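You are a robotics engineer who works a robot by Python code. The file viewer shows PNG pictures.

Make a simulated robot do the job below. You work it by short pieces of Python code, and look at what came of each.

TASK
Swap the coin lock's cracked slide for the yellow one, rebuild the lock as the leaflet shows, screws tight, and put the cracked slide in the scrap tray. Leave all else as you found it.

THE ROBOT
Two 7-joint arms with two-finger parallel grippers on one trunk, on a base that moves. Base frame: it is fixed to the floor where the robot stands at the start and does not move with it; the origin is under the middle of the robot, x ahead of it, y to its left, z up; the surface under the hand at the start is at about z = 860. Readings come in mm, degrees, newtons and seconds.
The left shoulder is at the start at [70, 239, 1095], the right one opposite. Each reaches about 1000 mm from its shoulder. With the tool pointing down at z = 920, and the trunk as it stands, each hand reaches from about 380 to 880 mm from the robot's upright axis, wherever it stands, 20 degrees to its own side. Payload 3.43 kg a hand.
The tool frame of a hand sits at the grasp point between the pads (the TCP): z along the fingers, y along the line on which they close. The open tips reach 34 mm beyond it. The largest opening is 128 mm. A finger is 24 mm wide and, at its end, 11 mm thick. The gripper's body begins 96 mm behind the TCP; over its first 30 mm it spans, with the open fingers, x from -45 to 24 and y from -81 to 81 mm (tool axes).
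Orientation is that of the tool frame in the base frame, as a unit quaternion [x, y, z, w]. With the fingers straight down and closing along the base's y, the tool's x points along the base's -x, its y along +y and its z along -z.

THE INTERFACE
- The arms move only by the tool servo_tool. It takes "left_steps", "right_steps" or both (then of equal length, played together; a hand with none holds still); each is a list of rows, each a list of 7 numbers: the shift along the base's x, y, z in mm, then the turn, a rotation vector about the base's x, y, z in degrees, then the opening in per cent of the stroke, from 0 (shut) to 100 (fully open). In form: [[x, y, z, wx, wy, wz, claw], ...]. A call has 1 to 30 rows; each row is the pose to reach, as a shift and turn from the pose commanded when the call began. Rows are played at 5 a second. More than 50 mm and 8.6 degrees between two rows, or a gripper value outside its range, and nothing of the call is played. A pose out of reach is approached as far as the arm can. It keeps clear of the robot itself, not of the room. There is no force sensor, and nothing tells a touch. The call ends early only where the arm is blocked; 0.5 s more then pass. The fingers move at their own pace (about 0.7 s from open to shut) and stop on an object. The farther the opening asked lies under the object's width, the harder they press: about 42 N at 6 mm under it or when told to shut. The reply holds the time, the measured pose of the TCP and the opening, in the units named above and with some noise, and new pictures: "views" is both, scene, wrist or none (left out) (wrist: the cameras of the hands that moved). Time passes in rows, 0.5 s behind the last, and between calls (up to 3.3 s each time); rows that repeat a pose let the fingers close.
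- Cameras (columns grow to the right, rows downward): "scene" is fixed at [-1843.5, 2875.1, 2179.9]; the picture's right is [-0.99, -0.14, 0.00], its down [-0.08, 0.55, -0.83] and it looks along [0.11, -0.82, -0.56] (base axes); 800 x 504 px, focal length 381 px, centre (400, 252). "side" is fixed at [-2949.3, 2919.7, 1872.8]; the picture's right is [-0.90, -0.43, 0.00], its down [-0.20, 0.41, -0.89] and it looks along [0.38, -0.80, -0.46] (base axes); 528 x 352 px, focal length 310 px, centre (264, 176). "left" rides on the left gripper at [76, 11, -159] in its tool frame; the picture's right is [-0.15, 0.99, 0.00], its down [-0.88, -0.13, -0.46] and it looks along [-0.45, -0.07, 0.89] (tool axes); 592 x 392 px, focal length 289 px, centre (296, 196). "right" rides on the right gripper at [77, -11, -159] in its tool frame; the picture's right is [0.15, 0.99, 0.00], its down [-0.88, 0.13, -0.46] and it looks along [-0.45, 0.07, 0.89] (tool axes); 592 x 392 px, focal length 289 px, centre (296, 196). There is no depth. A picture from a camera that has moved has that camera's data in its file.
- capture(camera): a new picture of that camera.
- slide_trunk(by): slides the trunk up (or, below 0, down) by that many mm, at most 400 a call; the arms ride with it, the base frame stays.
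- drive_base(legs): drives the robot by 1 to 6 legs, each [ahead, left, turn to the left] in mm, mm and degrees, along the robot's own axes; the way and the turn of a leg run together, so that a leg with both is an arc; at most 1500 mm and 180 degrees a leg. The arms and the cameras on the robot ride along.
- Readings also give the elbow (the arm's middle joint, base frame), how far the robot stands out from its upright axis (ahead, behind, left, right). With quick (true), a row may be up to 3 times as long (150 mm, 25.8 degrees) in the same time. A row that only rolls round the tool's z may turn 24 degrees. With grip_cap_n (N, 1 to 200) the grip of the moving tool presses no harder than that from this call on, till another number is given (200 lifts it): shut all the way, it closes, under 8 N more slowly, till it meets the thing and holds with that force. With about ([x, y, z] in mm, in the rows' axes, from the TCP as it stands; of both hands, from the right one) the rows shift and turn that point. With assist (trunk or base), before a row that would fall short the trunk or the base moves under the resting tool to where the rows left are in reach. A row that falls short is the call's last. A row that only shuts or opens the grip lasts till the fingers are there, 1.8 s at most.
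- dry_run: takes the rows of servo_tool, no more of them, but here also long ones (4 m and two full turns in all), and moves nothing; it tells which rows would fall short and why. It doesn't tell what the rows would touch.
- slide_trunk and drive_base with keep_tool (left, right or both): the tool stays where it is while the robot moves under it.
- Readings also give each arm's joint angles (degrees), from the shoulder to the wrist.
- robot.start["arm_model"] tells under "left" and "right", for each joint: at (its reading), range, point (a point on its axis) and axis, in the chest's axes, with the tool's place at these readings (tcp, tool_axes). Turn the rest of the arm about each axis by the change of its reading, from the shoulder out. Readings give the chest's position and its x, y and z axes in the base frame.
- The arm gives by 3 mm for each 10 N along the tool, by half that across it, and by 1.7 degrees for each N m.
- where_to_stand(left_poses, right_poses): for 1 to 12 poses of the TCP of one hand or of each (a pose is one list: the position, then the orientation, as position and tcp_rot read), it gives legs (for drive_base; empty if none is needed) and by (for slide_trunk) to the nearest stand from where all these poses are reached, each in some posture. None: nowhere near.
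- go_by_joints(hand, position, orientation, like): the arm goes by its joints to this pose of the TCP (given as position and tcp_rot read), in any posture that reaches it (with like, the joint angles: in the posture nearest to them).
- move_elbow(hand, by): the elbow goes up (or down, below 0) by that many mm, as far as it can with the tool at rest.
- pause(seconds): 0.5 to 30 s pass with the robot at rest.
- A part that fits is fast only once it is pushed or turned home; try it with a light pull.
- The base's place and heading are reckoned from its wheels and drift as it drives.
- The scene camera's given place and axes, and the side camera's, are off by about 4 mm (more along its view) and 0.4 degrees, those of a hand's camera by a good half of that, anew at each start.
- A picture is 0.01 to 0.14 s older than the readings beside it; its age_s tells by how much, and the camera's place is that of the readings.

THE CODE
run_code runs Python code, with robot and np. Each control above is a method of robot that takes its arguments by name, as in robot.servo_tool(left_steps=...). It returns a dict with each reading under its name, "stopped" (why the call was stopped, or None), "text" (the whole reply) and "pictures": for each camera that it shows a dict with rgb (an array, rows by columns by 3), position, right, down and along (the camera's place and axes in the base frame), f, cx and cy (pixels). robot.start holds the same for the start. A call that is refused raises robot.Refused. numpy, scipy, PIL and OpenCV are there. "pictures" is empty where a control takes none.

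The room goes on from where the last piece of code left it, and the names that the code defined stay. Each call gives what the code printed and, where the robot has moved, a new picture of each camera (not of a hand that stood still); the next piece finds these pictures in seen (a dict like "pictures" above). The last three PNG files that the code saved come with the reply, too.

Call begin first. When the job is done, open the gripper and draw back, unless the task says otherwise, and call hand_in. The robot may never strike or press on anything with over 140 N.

Request:
begin()

```text
The code runs in /workdir/runs/start0.
time_s: 0.0
left_position: [437.7, 463.4, 1137.0]
left_tcp_rot: [0.001, 1.0, 0.001, 0.0]
left_width: 127.6
left_joint angles: [-3.7, 126.0, 18.5, 107.6, 128.1, -90.4, 25.1]
left_elbow: [118.8, 581.1, 1352.3]
right_position: [438.3, 64.9, 1089.6]
right_tcp_rot: [0.001, 1.0, -0.001, -0.001]
right_width: 127.9
right_joint angles: [98.8, 3.2, -61.6, 104.2, -73.1, 115.1, -73.0]
right_elbow: [491.6, -234.8, 1177.1]
trunk travel left (down, up): [-575.0, 365.0]
robot x, y, heading: [0.4, -1.8, -0.1]
stands out: [567.0, 299.0, 669.0, 313.0]
chest position: [5.0, 2.3, 1093.4]
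chest axes: [[1.0, 0.0, -0.0033], [0.0, 1.0, -0.0019], [0.0033, 0.0019, 1.0]]
at 0 s; pictures: scene, right, left, side
```

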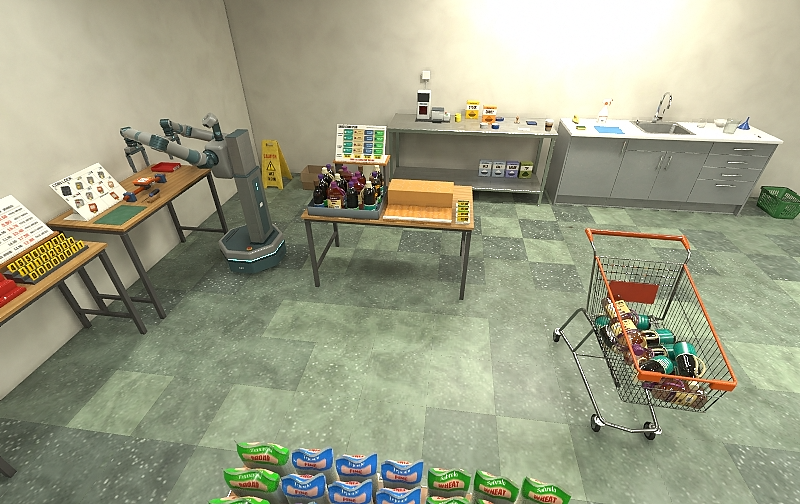

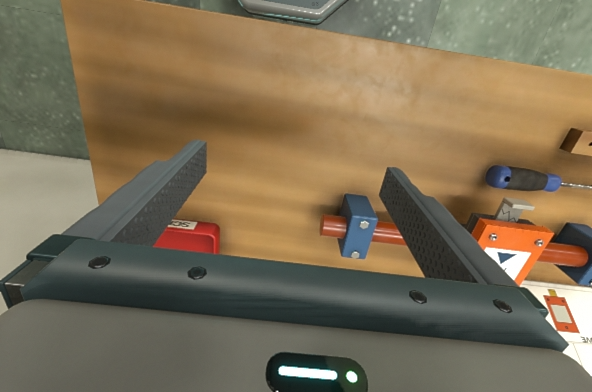

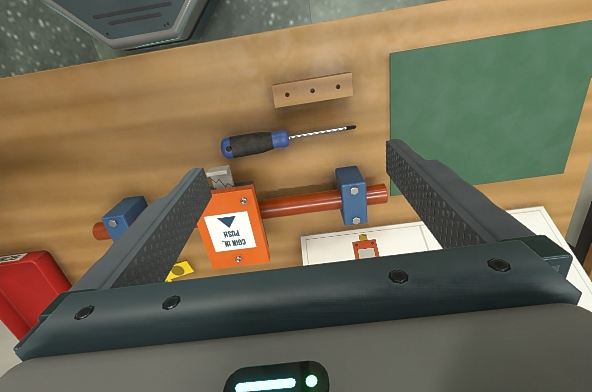

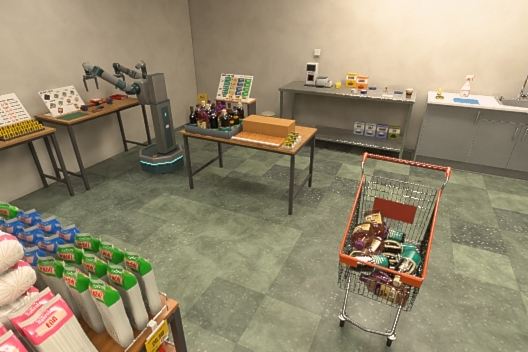

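```python
from PIL import Image
import json
s=robot.start
print(s.keys())
print(s['text'])
print(s['arm_model'])
for k,p in s['pictures'].items():
    print(k,{a:(b if a!='rgb' else b.shape) for a,b in p.items()})
def save(rgb,name,crop=None,scale=2):
    im=Image.fromarray(np.asarray(rgb).astype(np.uint8))
    if crop: im=im.crop(crop)
    im=im.resize((int(im.width*scale),int(im.height*scale)),Image.BICUBIC)
    im.save(name)
save(s['pictures']['scene']['rgb'],'a.png',(0,100,300,300),4)
save(s['pictures']['left']['rgb'],'b.png',None,2)
```

```text
dict_keys(['stopped', 'text', 'time_s', 'left_position', 'left_tcp_rot', 'left_width', 'left_joint angles', 'left_elbow', 'right_position', 'right_tcp_rot', 'right_width', 'right_joint angles', 'right_elbow', 'trunk travel left (down, up)', 'robot x, y, heading', 'stands out', 'chest position', 'chest axes', 'pictures', 'arm_model'])
time_s: 0.0
left_position: [437.7, 463.4, 1137.0]
left_tcp_rot: [0.001, 1.0, 0.001, 0.0]
left_width: 127.6
left_joint angles: [-3.7, 126.0, 18.5, 107.6, 128.1, -90.4, 25.1]
left_elbow: [118.8, 581.1, 1352.3]
right_position: [438.3, 64.9, 1089.6]
right_tcp_rot: [0.001, 1.0, -0.001, -0.001]
right_width: 127.9
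right_joint angles: [98.8, 3.2, -61.6, 104.2, -73.1, 115.1, -73.0]
right_elbow: [491.6, -234.8, 1177.1]
trunk travel left (down, up): [-575.0, 365.0]
robot x, y, heading: [0.4, -1.8, -0.1]
stands out: [567.0, 299.0, 669.0, 313.0]
chest position: [5.0, 2.3, 1093.4]
chest axes: [[1.0, 0.0, -0.0033], [0.0, 1.0, -0.0019], [0.0033, 0.0019, 1.0]]
{'left': {'at': [-3.67, 126.04, 18.55, 107.62, 128.1, -90.42, 25.08], 'range': [[-66.0, 170.0], [-23.0, 147.0], [-147.0, 147.0], [2.0, 144.0], [-164.0, 164.0], [-115.0, 115.0], [-172.0, 172.0]], 'point': [[66.4, 161.2, 0.9], [66.4, 237.3, 1.0], [71.0, 341.1, 76.7], [113.1, 577.1, 259.8], [221.3, 554.8, 281.3], [428.7, 457.9, 283.8], [429.0, 458.1, 228.8]], 'axis': [[0.0, -1.0, -0.0019], [0.9982, 0.0001, -0.0608], [-0.0357, -0.8075, -0.5888], [0.2709, 0.5593, -0.7834], [-0.906, 0.4232, -0.0112], [-0.4231, -0.906, -0.0055], [-0.0057, -0.0034, 1.0]], 'slides': [False, False, False, False, False, False, False], 'tcp': [430.1, 458.7, 47.8], 'tool_axes': [[-1.0, -0.0008, -0.0057], [-0.0008, 1.0, 0.0034], [0.0057, 0.0034, -1.0]]}, 'right': {'at': [98.77, 3.18, -61.64, 104.23, -73.15, 115.12, -72.97], 'range': [[-66.0, 170.0], [-23.0, 147.0], [-147.0, 147.0], [2.0, 144.0], [-164.0, 164.0], [-115.0, 115.0], [-172.0, 172.0]], 'point': [[66.4, -165.4, 0.3], [66.4, -241.6, 0.1], [193.2, -248.7, 20.1], [488.1, -236.8, 82.2], [490.3, -138.4, 136.8], [429.1, 59.5, 234.3], [429.4, 59.6, 179.3]], 'axis': [[0.0, -1.0, -0.0019], [0.1556, 0.0019, -0.9878], [0.9863, -0.0557, 0.1553], [-0.163, -0.4759, 0.8643], [-0.2673, 0.8645, 0.4257], [-0.9562, -0.2927, -0.006], [0.0054, 0.0029, -1.0]], 'slides': [False, False, False, False, False, False, False], 'tcp': [430.4, 60.2, -1.7], 'tool_axes': [[-1.0, 0.0001, -0.0054], [0.0001, 1.0, 0.0029], [0.0054, 0.0029, -1.0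]]}}
scene {'position': array([-1843.5,  2875.1,  2179.9]), 'right': array([-0.9904, -0.1381,  0.    ]), 'down': array([-0.0772,  0.5538, -0.829 ]), 'along': array([ 0.1145, -0.8211, -0.5592]), 'f': 380.9, 'cx': 400.0, 'cy': 252.0, 'age_s': 0.067, 'rgb': (504, 800, 3)}
right {'position': array([ 362.1,   54.1, 1248.3]), 'right': array([-1.458e-01,  9.893e-01, -1.000e-04]), 'down': array([0.8808, 0.1299, 0.4553]), 'along': array([ 0.4504,  0.0663, -0.8904]), 'f': 288.6, 'cx': 296.0, 'cy': 196.0, 'age_s': 0.078, 'rgb': (392, 592, 3)}
left {'position': array([ 361.9,  474.6, 1297.9]), 'right': array([ 0.1461,  0.9892, -0.0021]), 'down': array([ 0.8811, -0.1292,  0.4549]), 'along': array([ 0.4498, -0.0683, -0.8905]), 'f': 288.6, 'cx': 296.0, 'cy': 196.0, 'age_s': 0.084, 'rgb': (392, 592, 3)}
side {'position': array([-2949.3,  2919.7,  1872.8]), 'right': array([-0.9034, -0.4289,  0.    ]), 'down': array([-0.1969,  0.4148, -0.8884]), 'along': array([ 0.381 , -0.8025, -0.4592]), 'f': 309.7, 'cx': 264.0, 'cy': 176.0, 'age_s': 0.073, 'rgb': (352, 528, 3)}
at 0 s; pictures: a.png, b.png
```

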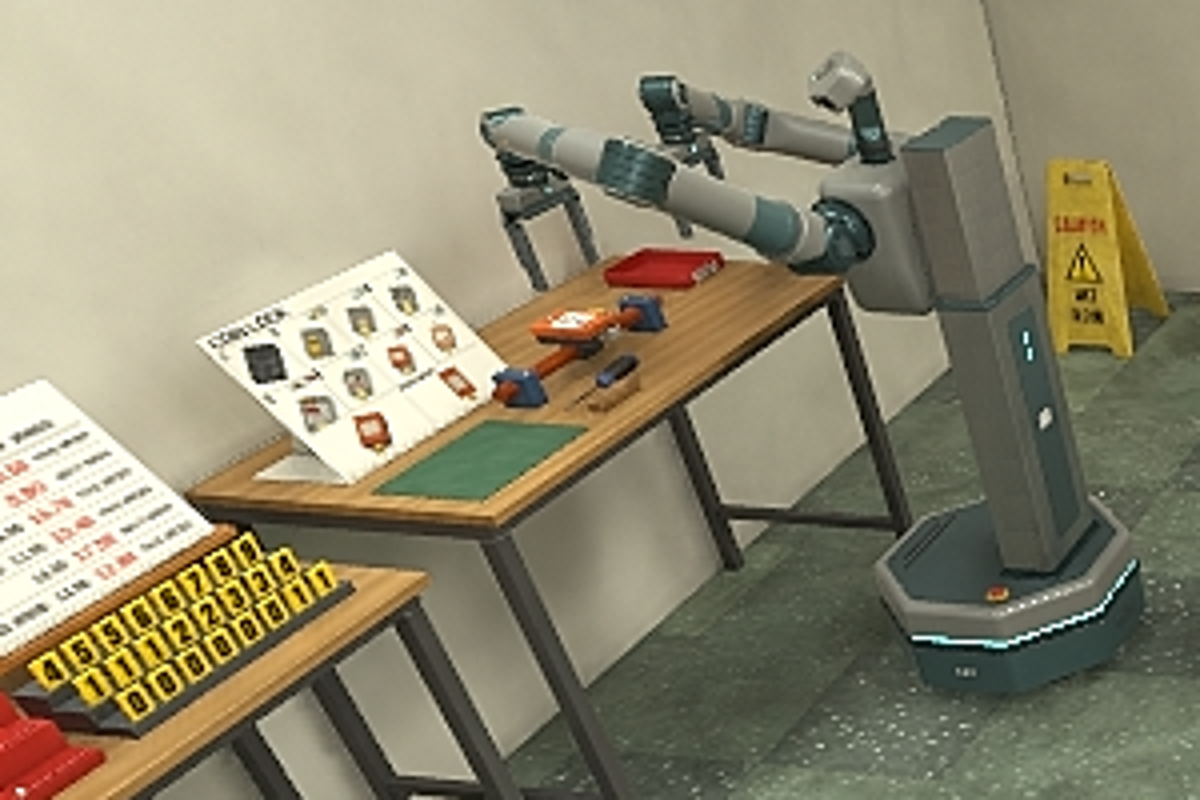

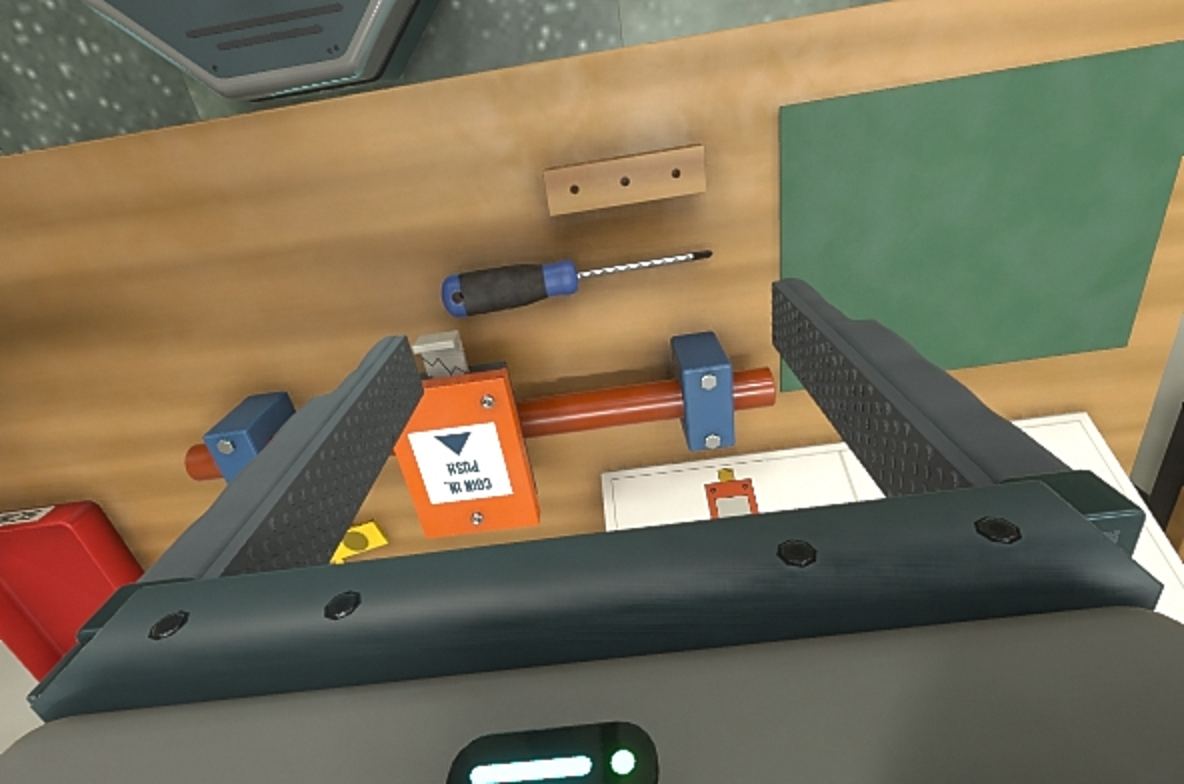

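```python
from scipy.spatial.transform import Rotation as Rot
import cv2
S={'last':robot.start}
GRIP={'left':100.,'right':100.}
def upd(r):
    if 'left_position' in r: S['last']=r
    return r
def pose(h):
    r=S['last']; return np.array(r[h+'_position'],float), Rot.from_quat(r[h+'_tcp_rot'])
DOWN=Rot.from_quat([0,1,0,0])
def RZ(a): return Rot.from_euler('z',a,degrees=True)
def RY(a): return Rot.from_euler('y',a,degrees=True)
def RX(a): return Rot.from_euler('x',a,degrees=True)
def rows_to(h,p=None,R=None,g=None,step=30,astep=7,hold=0):
    p0,R0=pose(h)
    dp=np.zeros(3) if p is None else np.array(p,float)-p0
    w=np.zeros(3) if R is None else (R*R0.inv()).as_rotvec(degrees=True)
    n=int(max(1,np.ceil(np.linalg.norm(dp)/step),np.ceil(np.linalg.norm(w)/astep)))
    g=GRIP[h] if g is None else g
    rows=[list(dp*(i+1)/n)+list(w*(i+1)/n)+[g] for i in range(n)]
    return rows+[rows[-1]]*hold
def brief(r,h):
    p,R=pose(h)
    print(h,'t',r.get('time_s'),'p',p,'z',np.round(R.apply([0,0,1]),3),'y',np.round(R.apply([0,1,0]),3),'w',r[h+'_width'],'J',r[h+'_joint angles'],'STOP' if r['stopped'] else '',r['stopped'] or '')
def servo(h,rows,views='none',quiet=False,**kw):
    r=upd(robot.servo_tool(**{h+'_steps':[[float(x) for x in a] for a in rows]},views=views,**kw))
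    GRIP[h]=rows[-1][6]
    if not quiet or r['stopped']: brief(r,h)
    return r
def move(h,p=None,R=None,g=None,step=30,astep=7,hold=0,views='none',quiet=False,**kw):
    while True:
        rows=rows_to(h,p,R,g,step,astep,hold)
        if len(rows)<=30: return servo(h,rows,views,quiet,**kw)
        r=servo(h,rows[:25],'none',True,**kw)
        if r['stopped']: return r
def rel(h,d=(0,0,0),w=(0,0,0),g=None,step=30,astep=7,hold=0,views='none',quiet=False,**kw):
    d=np.array(d,float);w=np.array(w,float)
    n=int(max(1,np.ceil(np.linalg.norm(d)/step),np.ceil(np.linalg.norm(w)/astep)))
    g=GRIP[h] if g is None else g
    rows=[list(d*(i+1)/n)+list(w*(i+1)/n)+[g] for i in range(n)]
    return servo(h,rows+[rows[-1]]*hold,views,quiet,**kw)
def dry(h,p=None,R=None):
    r=robot.dry_run(**{h+'_steps':[[float(x) for x in a] for a in rows_to(h,p,R,step=60,astep=12)][:30]})
    print(r['text']); return r
def cap(c):
    r=robot.capture(camera=c); upd(r); return r['pictures'][c]
def ray(P,u,v):
    d=P['along']+P['right']*(u-P['cx'])/P['f']+P['down']*(v-P['cy'])/P['f']
    return np.array(P['position'],float),d/np.linalg.norm(d)
def onz(P,u,v,z):
    o,d=ray(P,u,v); return o+d*(z-o[2])/d[2]
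def proj(P,X):
    d=np.array(X,float)-P['position']; a=d@P['along']
    return np.array([P['cx']+P['f']*(d@P['right'])/a,P['cy']+P['f']*(d@P['down'])/a]).T
def tri(obs):
    A=np.zeros((3,3));b=np.zeros(3)
    for P,u,v in obs:
        o,d=ray(P,u,v);M=np.eye(3)-np.outer(d,d);A+=M;b+=M@o
    X=np.linalg.solve(A,b)
    return X,[np.round(proj(P,X)-[u,v],1) for P,u,v in obs]
np.set_printoptions(precision=2,suppress=True,linewidth=160)
PL=robot.start['pictures']['left'];PR=robot.start['pictures']['right']
for n,(u,v) in dict(matA=(390,53),matB=(390,195),matC=(565,173),leafA=(301,237),leafB=(543,207),tip=(355,127),butt=(222,149),h1=(287,94),h3=(338,87),yellow=(178,270)).items():
    print(n,onz(PL,u,v,860))
print(tri([(PL,244,200),(PR,539,242)]))
dry('left',[480,600,1170],RY(-25)*DOWN)
```

```text
matA [385.75 599.28 860.  ]
matB [604.37 599.35 860.  ]
matC [605.09 882.   860.  ]
leafA [668.09 437.74 860.  ]
leafB [666.4  861.67 860.  ]
tip [479.74 546.8  860.  ]
butt [484.02 337.92 860.  ]
h1 [417.65 452.32 860.  ]
h3 [418.89 525.89 860.  ]
yellow [710.85 188.02 860.  ]
(array([528.2 , 379.54, 959.21]), [array([-0. , -0.4]), array([-0.1,  0.5])])
every row is in reach
at 0 s; pictures: scene, side
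```

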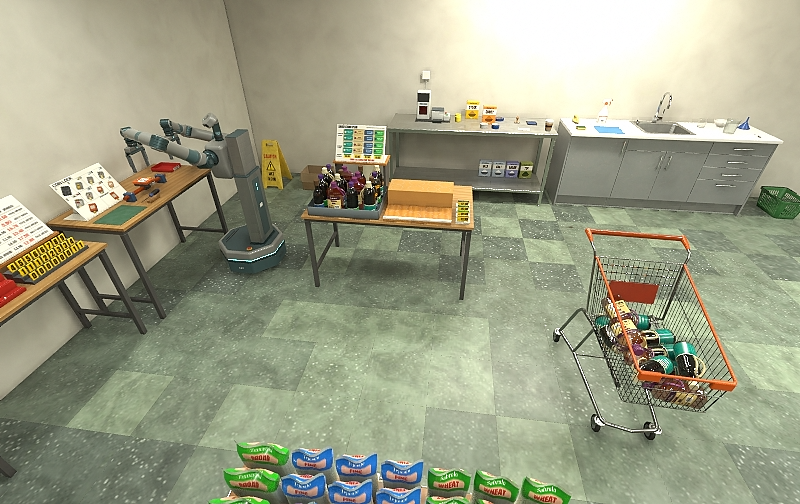

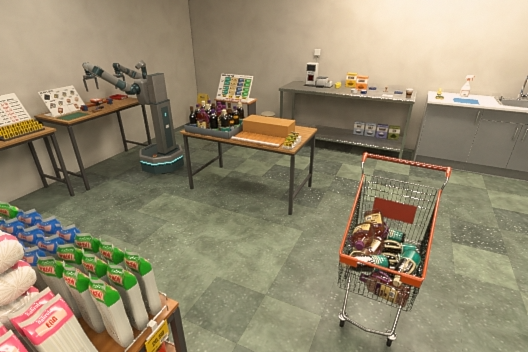

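```python
r=move('left',[620,630,1150],RY(-28)*DOWN)
P=cap('left')
def saver(P,name,crop=None,scale=2):
    im=Image.fromarray(np.asarray(P['rgb']).astype(np.uint8))
    if crop: im=im.crop(crop)
    im=im.resize((int(im.width*scale),int(im.height*scale)),Image.LANCZOS).rotate(180)
    im.save(name)
saver(P,'a.png',(0,0,592,290),2.6)
LF0=P
```

```text
left t 3.2 p [ 618.6  627.8 1150. ] z [ 0.47 -0.   -0.88] y [-0.    1.   -0.01] w 127.6 J [-19.2, 120.0, 24.9, 77.6, 116.7, -70.3, 1.4]
at 3 s; pictures: scene, left, side, a.png
```

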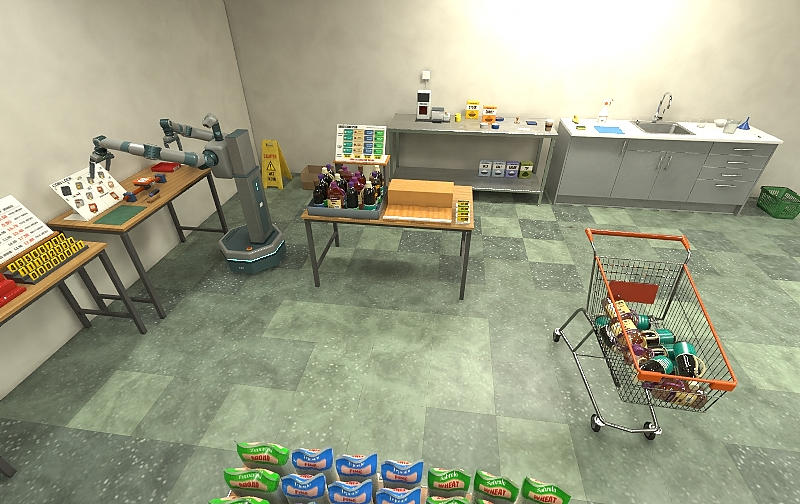

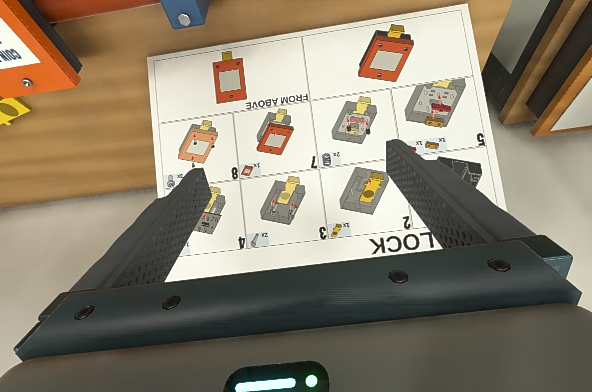

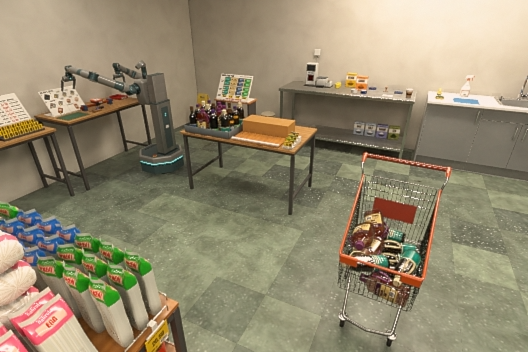

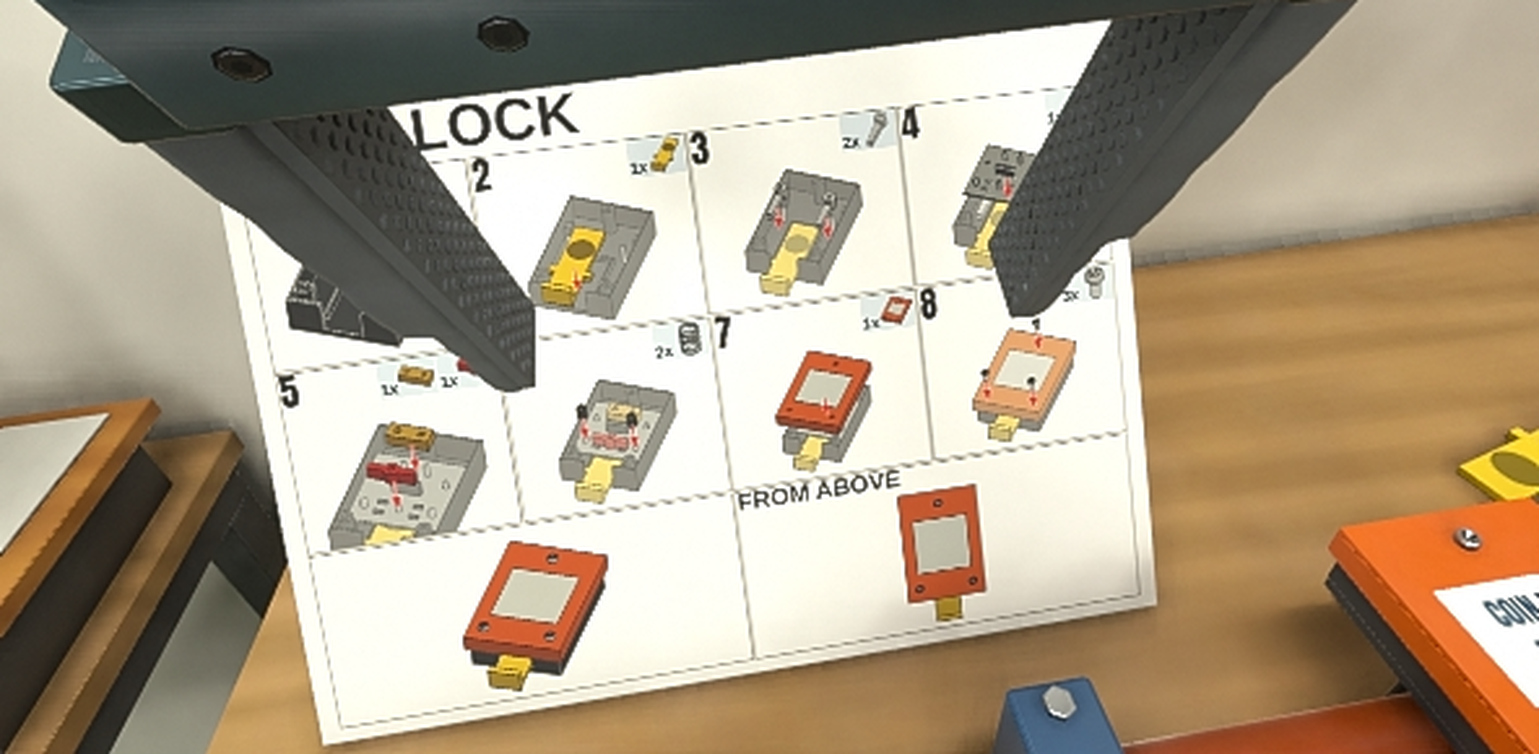

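```python
P=LF0
a=onz(P,148,57,860);b=onz(P,468,4,860);print(a,b)
def ony(P,u,v,y):
    o,d=ray(P,u,v); return o+d*(y-o[1])/d[1]
print(ony(P,161,190,a[1]),ony(P,505,205,b[1]))
Sc=robot.start['pictures']['scene']
print(ony(Sc,49,185.5,b[1]),ony(Sc,98,163,a[1]),ony(Sc,88,221,b[1]))
print(tri([(P,148,57),(PL,301,237)]),tri([(P,468,4),(PL,543,207)]))
```

```text
[666.21 433.82 860.  ] [665.95 858.86 860.  ]
[ 764.74  433.82 1015.46] [ 794.16  858.86 1082.25]
[ 810.63  858.86 1122.8 ] [ 820.66  433.82 1118.93] [651.94 858.86 863.33]
(array([661.92, 438.47, 868.9 ]), [array([-0.,  0.]), array([-0.,  0.])]) (array([662.2 , 855.38, 866.8 ]), [array([ 0.4, -0.5]), array([-0.3,  0.3])])
at 3 s; pictures: none, as the robot has not moved
```

```python
LO=np.array([662,857,867.]);LU=np.array([0,-1,0.]);LV=np.array([0.5,0,0.866]);LN=np.array([-0.866,0,0.5])
CAMOFF={'left':np.array([76,11,-159.]),'right':np.array([77,-11,-159.])}
def rect(P,O,U,V,ur,vr,sc,interp=cv2.INTER_CUBIC):
    us=np.arange(ur[0],ur[1],1/sc);vs=np.arange(vr[1],vr[0],-1/sc)
    X=O+us[None,:,None]*U+vs[:,None,None]*V
    d=X-P['position'];a=d@P['along']
    mu=(P['cx']+P['f']*(d@P['right'])/a).astype(np.float32);mv=(P['cy']+P['f']*(d@P['down'])/a).astype(np.float32)
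    return cv2.remap(np.asarray(P['rgb']).astype(np.uint8),mu-0.5,mv-0.5,interp)
Rl=RY(-50)*DOWN
def leafpose(u,v,dist=232):
    return LO+u*LU+v*LV+dist*LN-Rl.apply(CAMOFF['left'])
print(leafpose(110,170),leafpose(310,170))
move('left',leafpose(210,200,290),Rl)
LFS=[cap('left')]
Image.fromarray(rect(LFS[0],LO,LU,LV,(0,420),(40,300),3.5)).save('a.png')
```

```text
[ 716.74  736.   1086.24] [ 716.74  536.   1086.24]
left t 4.7 p [ 682.4  637.3 1141.7] z [ 0.77  0.01 -0.64] y [-0.    1.    0.01] w 127.6 J [-20.9, 113.1, 26.0, 84.1, 105.8, -45.3, 6.4]
at 5 s; pictures: scene, left, side, a.png
```

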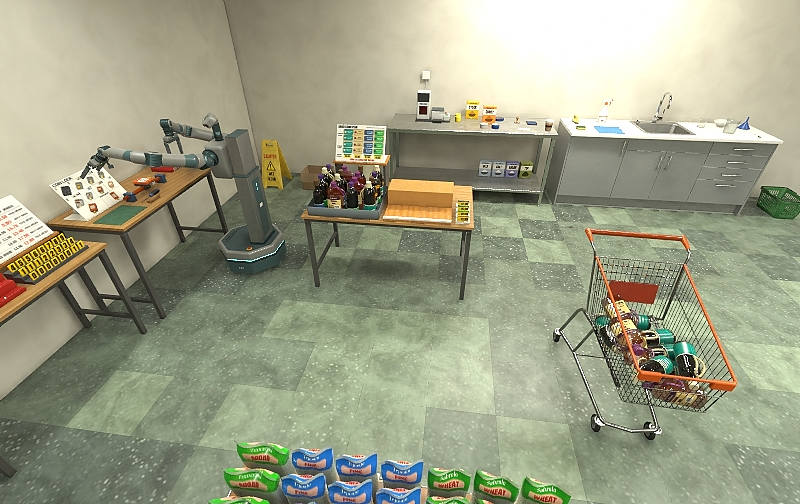

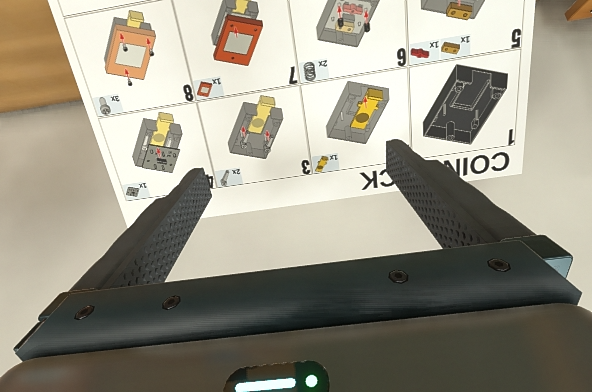

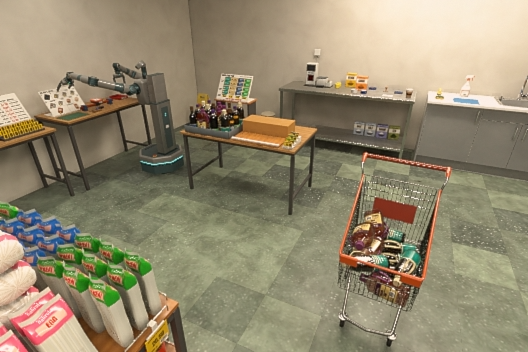

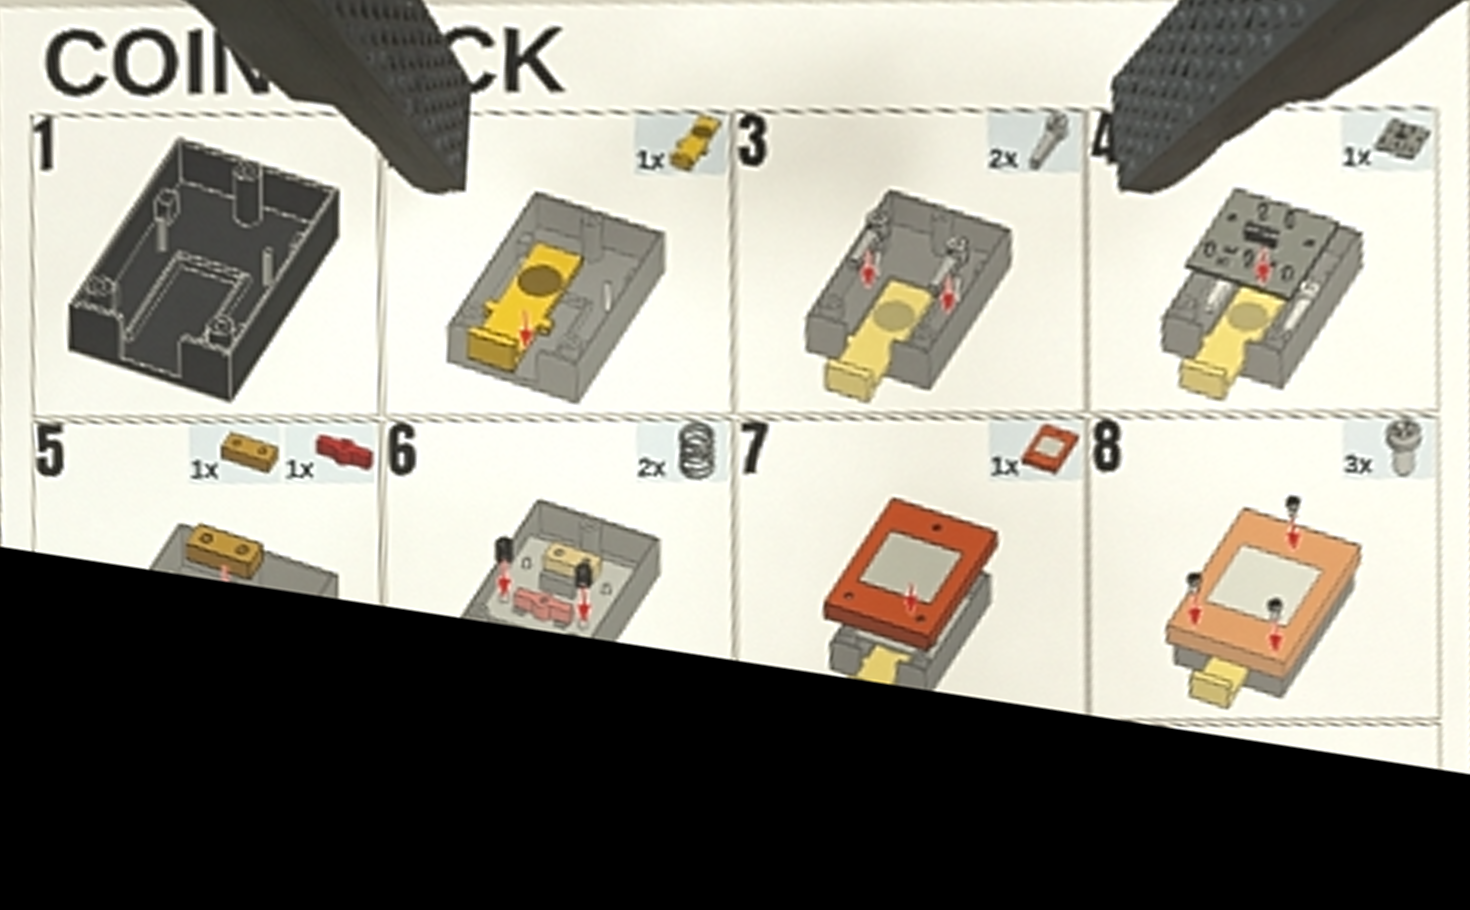

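```python
def stack(ims,mode=cv2.MOTION_AFFINE,sharp=1.0,sig=3):
    ref=cv2.cvtColor(ims[0],cv2.COLOR_RGB2GRAY).astype(np.float32)
    acc=ims[0].astype(np.float32).copy();n=1
    for im in ims[1:]:
        g=cv2.cvtColor(im,cv2.COLOR_RGB2GRAY).astype(np.float32)
        W=np.eye(2,3,dtype=np.float32)
        try:
            cc,W=cv2.findTransformECC(ref,g,W,mode,(3,60,1e-5),None,5)
        except Exception as e:
            continue
        acc+=cv2.warpAffine(im,W,(im.shape[1],im.shape[0]),flags=cv2.INTER_CUBIC+cv2.WARP_INVERSE_MAP,borderMode=cv2.BORDER_REPLICATE).astype(np.float32);n+=1
    acc/=n
    acc=acc+sharp*(acc-cv2.GaussianBlur(acc,(0,0),sig))
    return np.clip(acc,0,255).astype(np.uint8)
rng=np.random.default_rng(0)
def burst(h,n=6,amp=1.5,axes=None):
    out=[cap(h)];cur=np.zeros(3)
    for i in range(n-1):
        if axes is None: axes=np.eye(3)[:2]
        t=rng.uniform(-amp,amp,2)@np.array(axes) if i<n-2 else np.zeros(3)
        rel(h,t-cur,quiet=True);cur=t
        out.append(cap(h))
    return out
PAN={}
def panel(k):
    u=60+100*((k-1)%4);v=222 if k<=4 else 137
    move('left',leafpose(u,v-18,228),Rl,quiet=True)
    Ps=burst('left',6,1.5,[LU,LV]);PAN[k]=Ps
    return stack([rect(P,LO,LU,LV,(u-50,u+52),(v-44,v+46),8) for P in Ps])
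ims=[panel(k) for k in (1,2,3,4)]
Image.fromarray(np.hstack(ims[:2])).save('a.png');Image.fromarray(np.hstack(ims[2:])).save('b.png')
```

```text
at 23 s; pictures: scene, left, side, a.png, b.png
```

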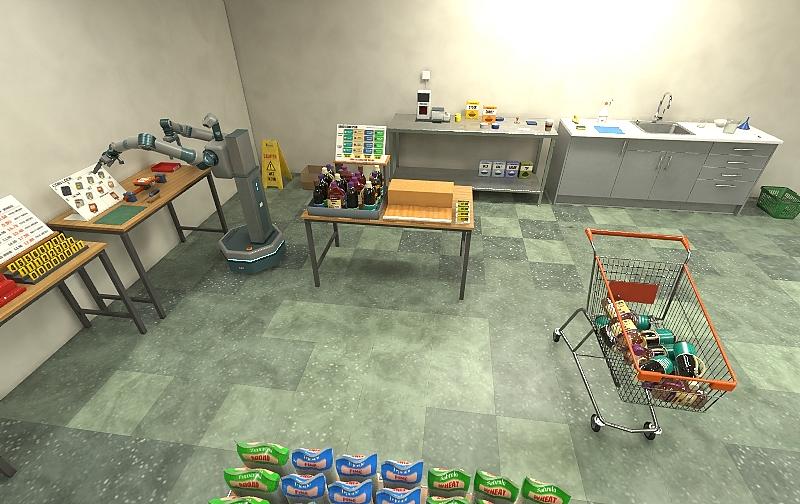

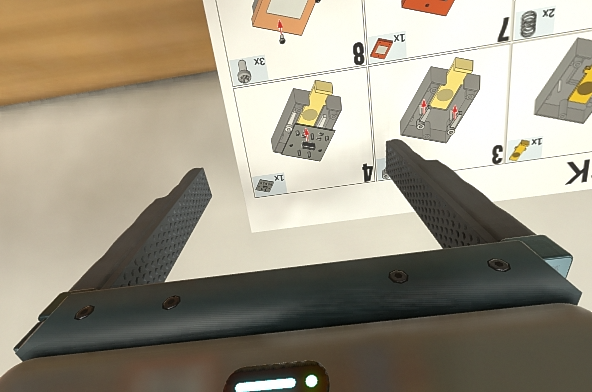

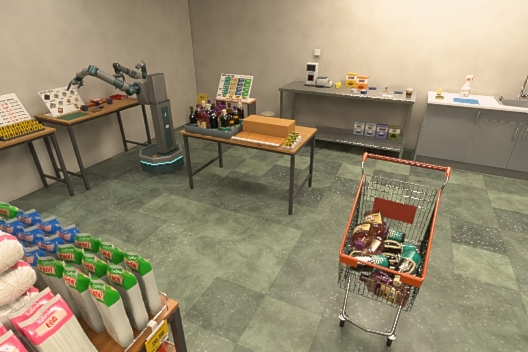

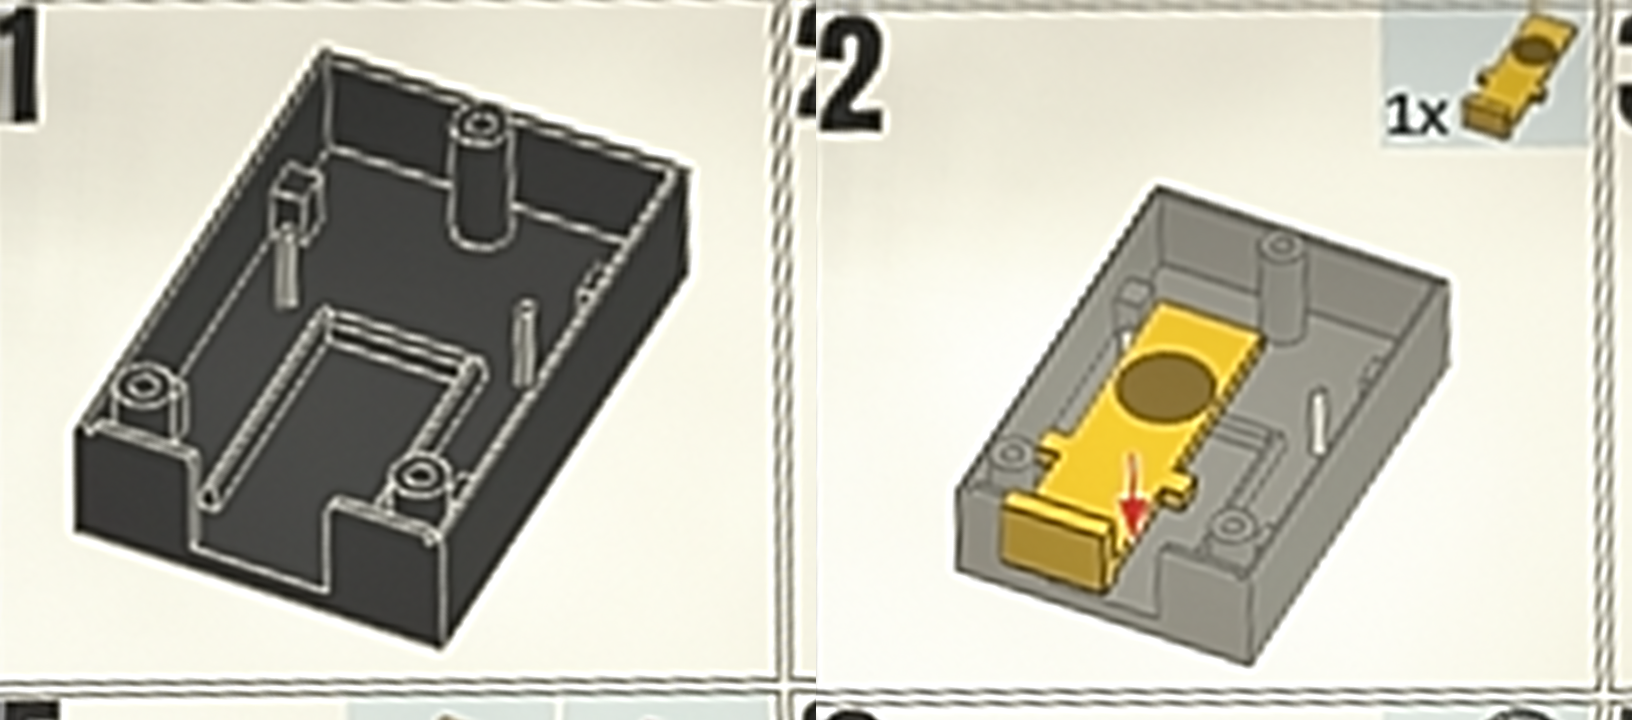

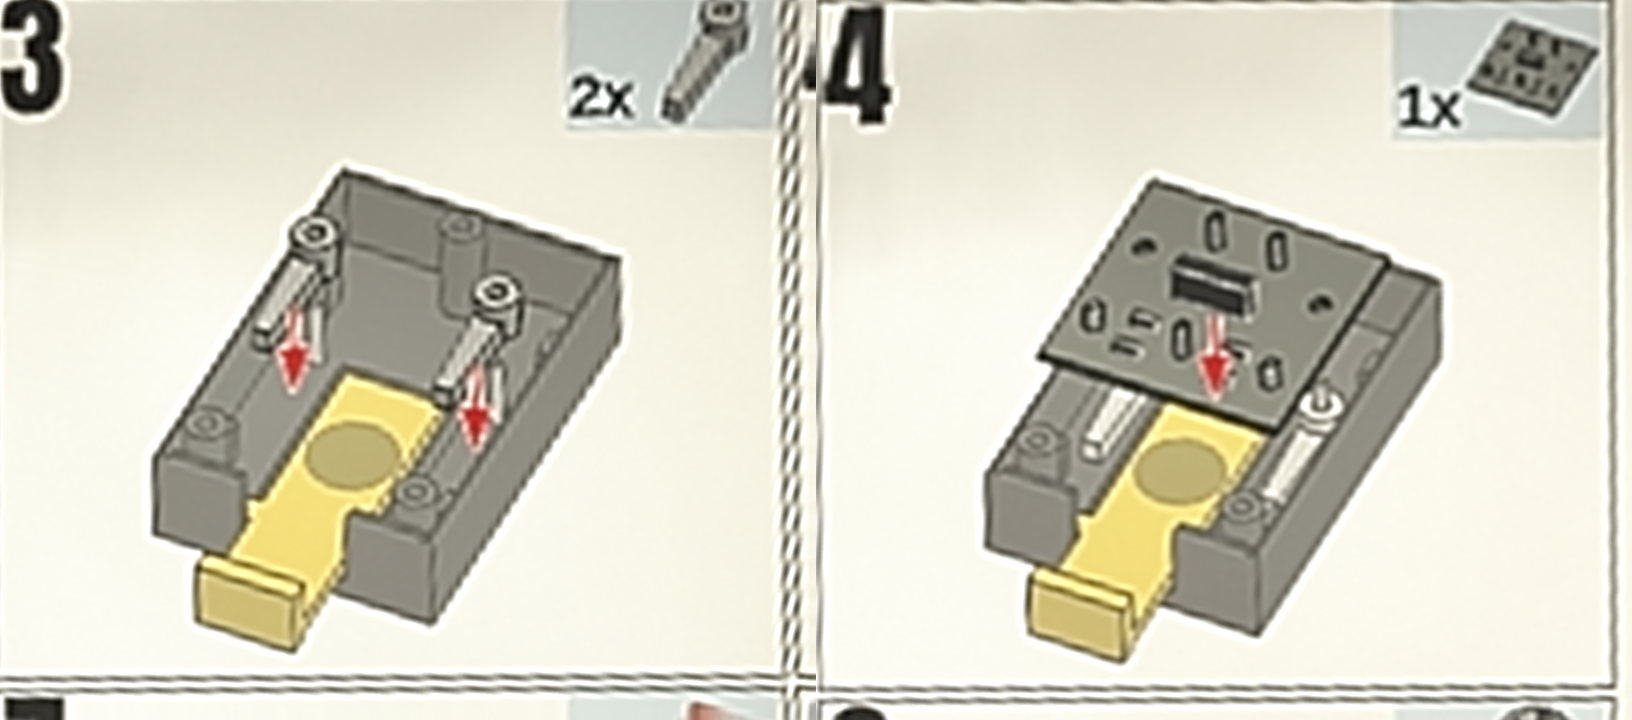

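```python
ims=[panel(k) for k in (8,7,6,5)][::-1]
Image.fromarray(np.hstack(ims[:2])).save('a.png');Image.fromarray(np.hstack(ims[2:])).save('b.png')
```

```text
at 39 s; pictures: scene, left, side, a.png, b.png
```

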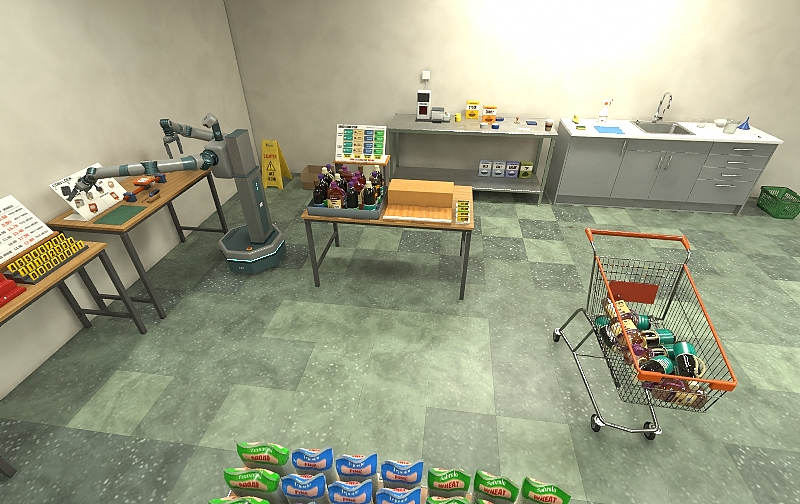

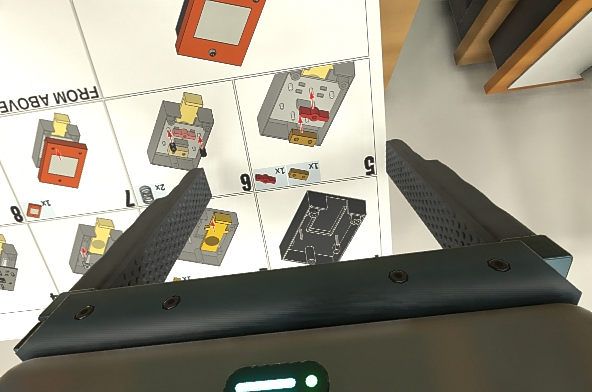

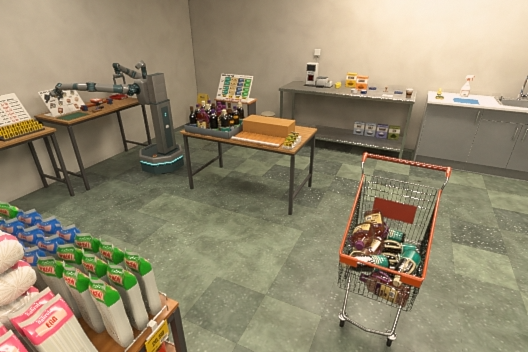

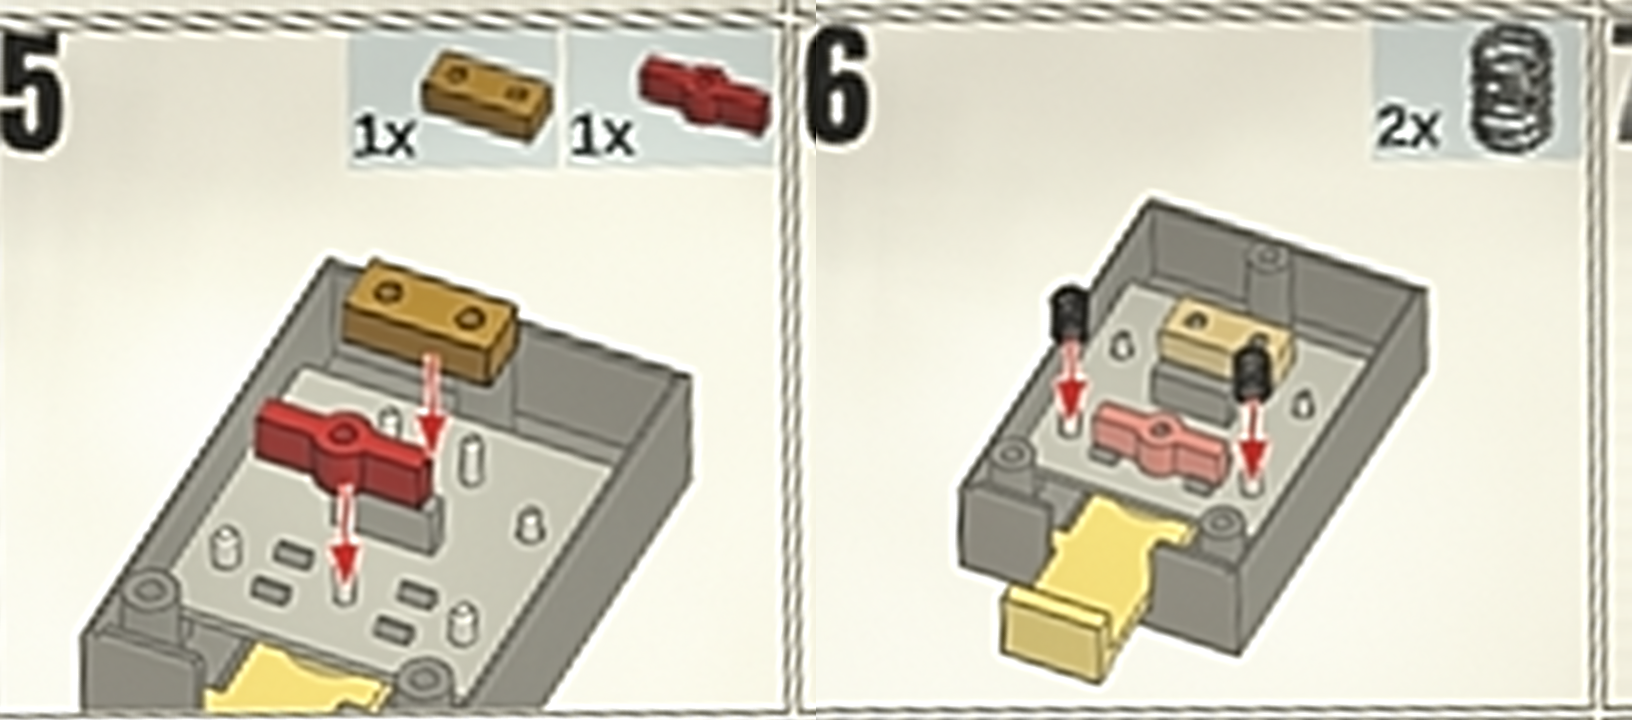

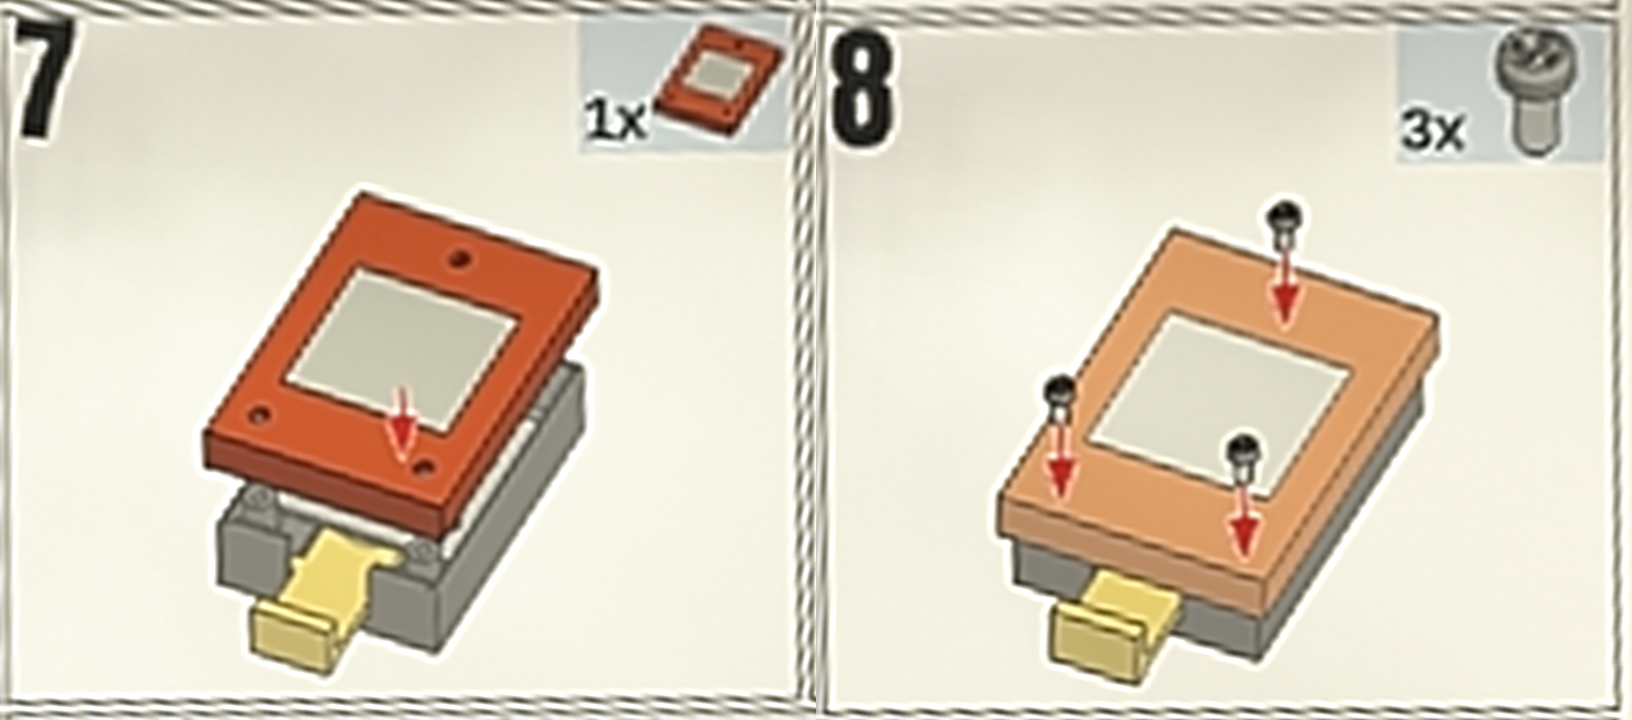

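```python
move('left',[600,650,1130],RY(-20)*DOWN)
move('left',[580,360,1060],DOWN)
A1=cap('left')
saver(A1,'a.png',(0,0,592,290),2.6)
```

```text
left t 41.0 p [ 599.5  648.9 1128.9] z [ 0.34  0.   -0.94] y [0.01 1.   0.01] w 127.6 J [-20.2, 123.3, 18.6, 72.9, 122.5, -74.4, -5.2]  
left t 43.6 p [ 580.1  359.1 1061.5] z [-0.  0. -1.] y [-0.01  1.    0.  ] w 127.6 J [-35.3, 137.1, 37.8, 97.6, 125.8, -78.8, 33.4]
at 44 s; pictures: scene, left, side, a.png
```

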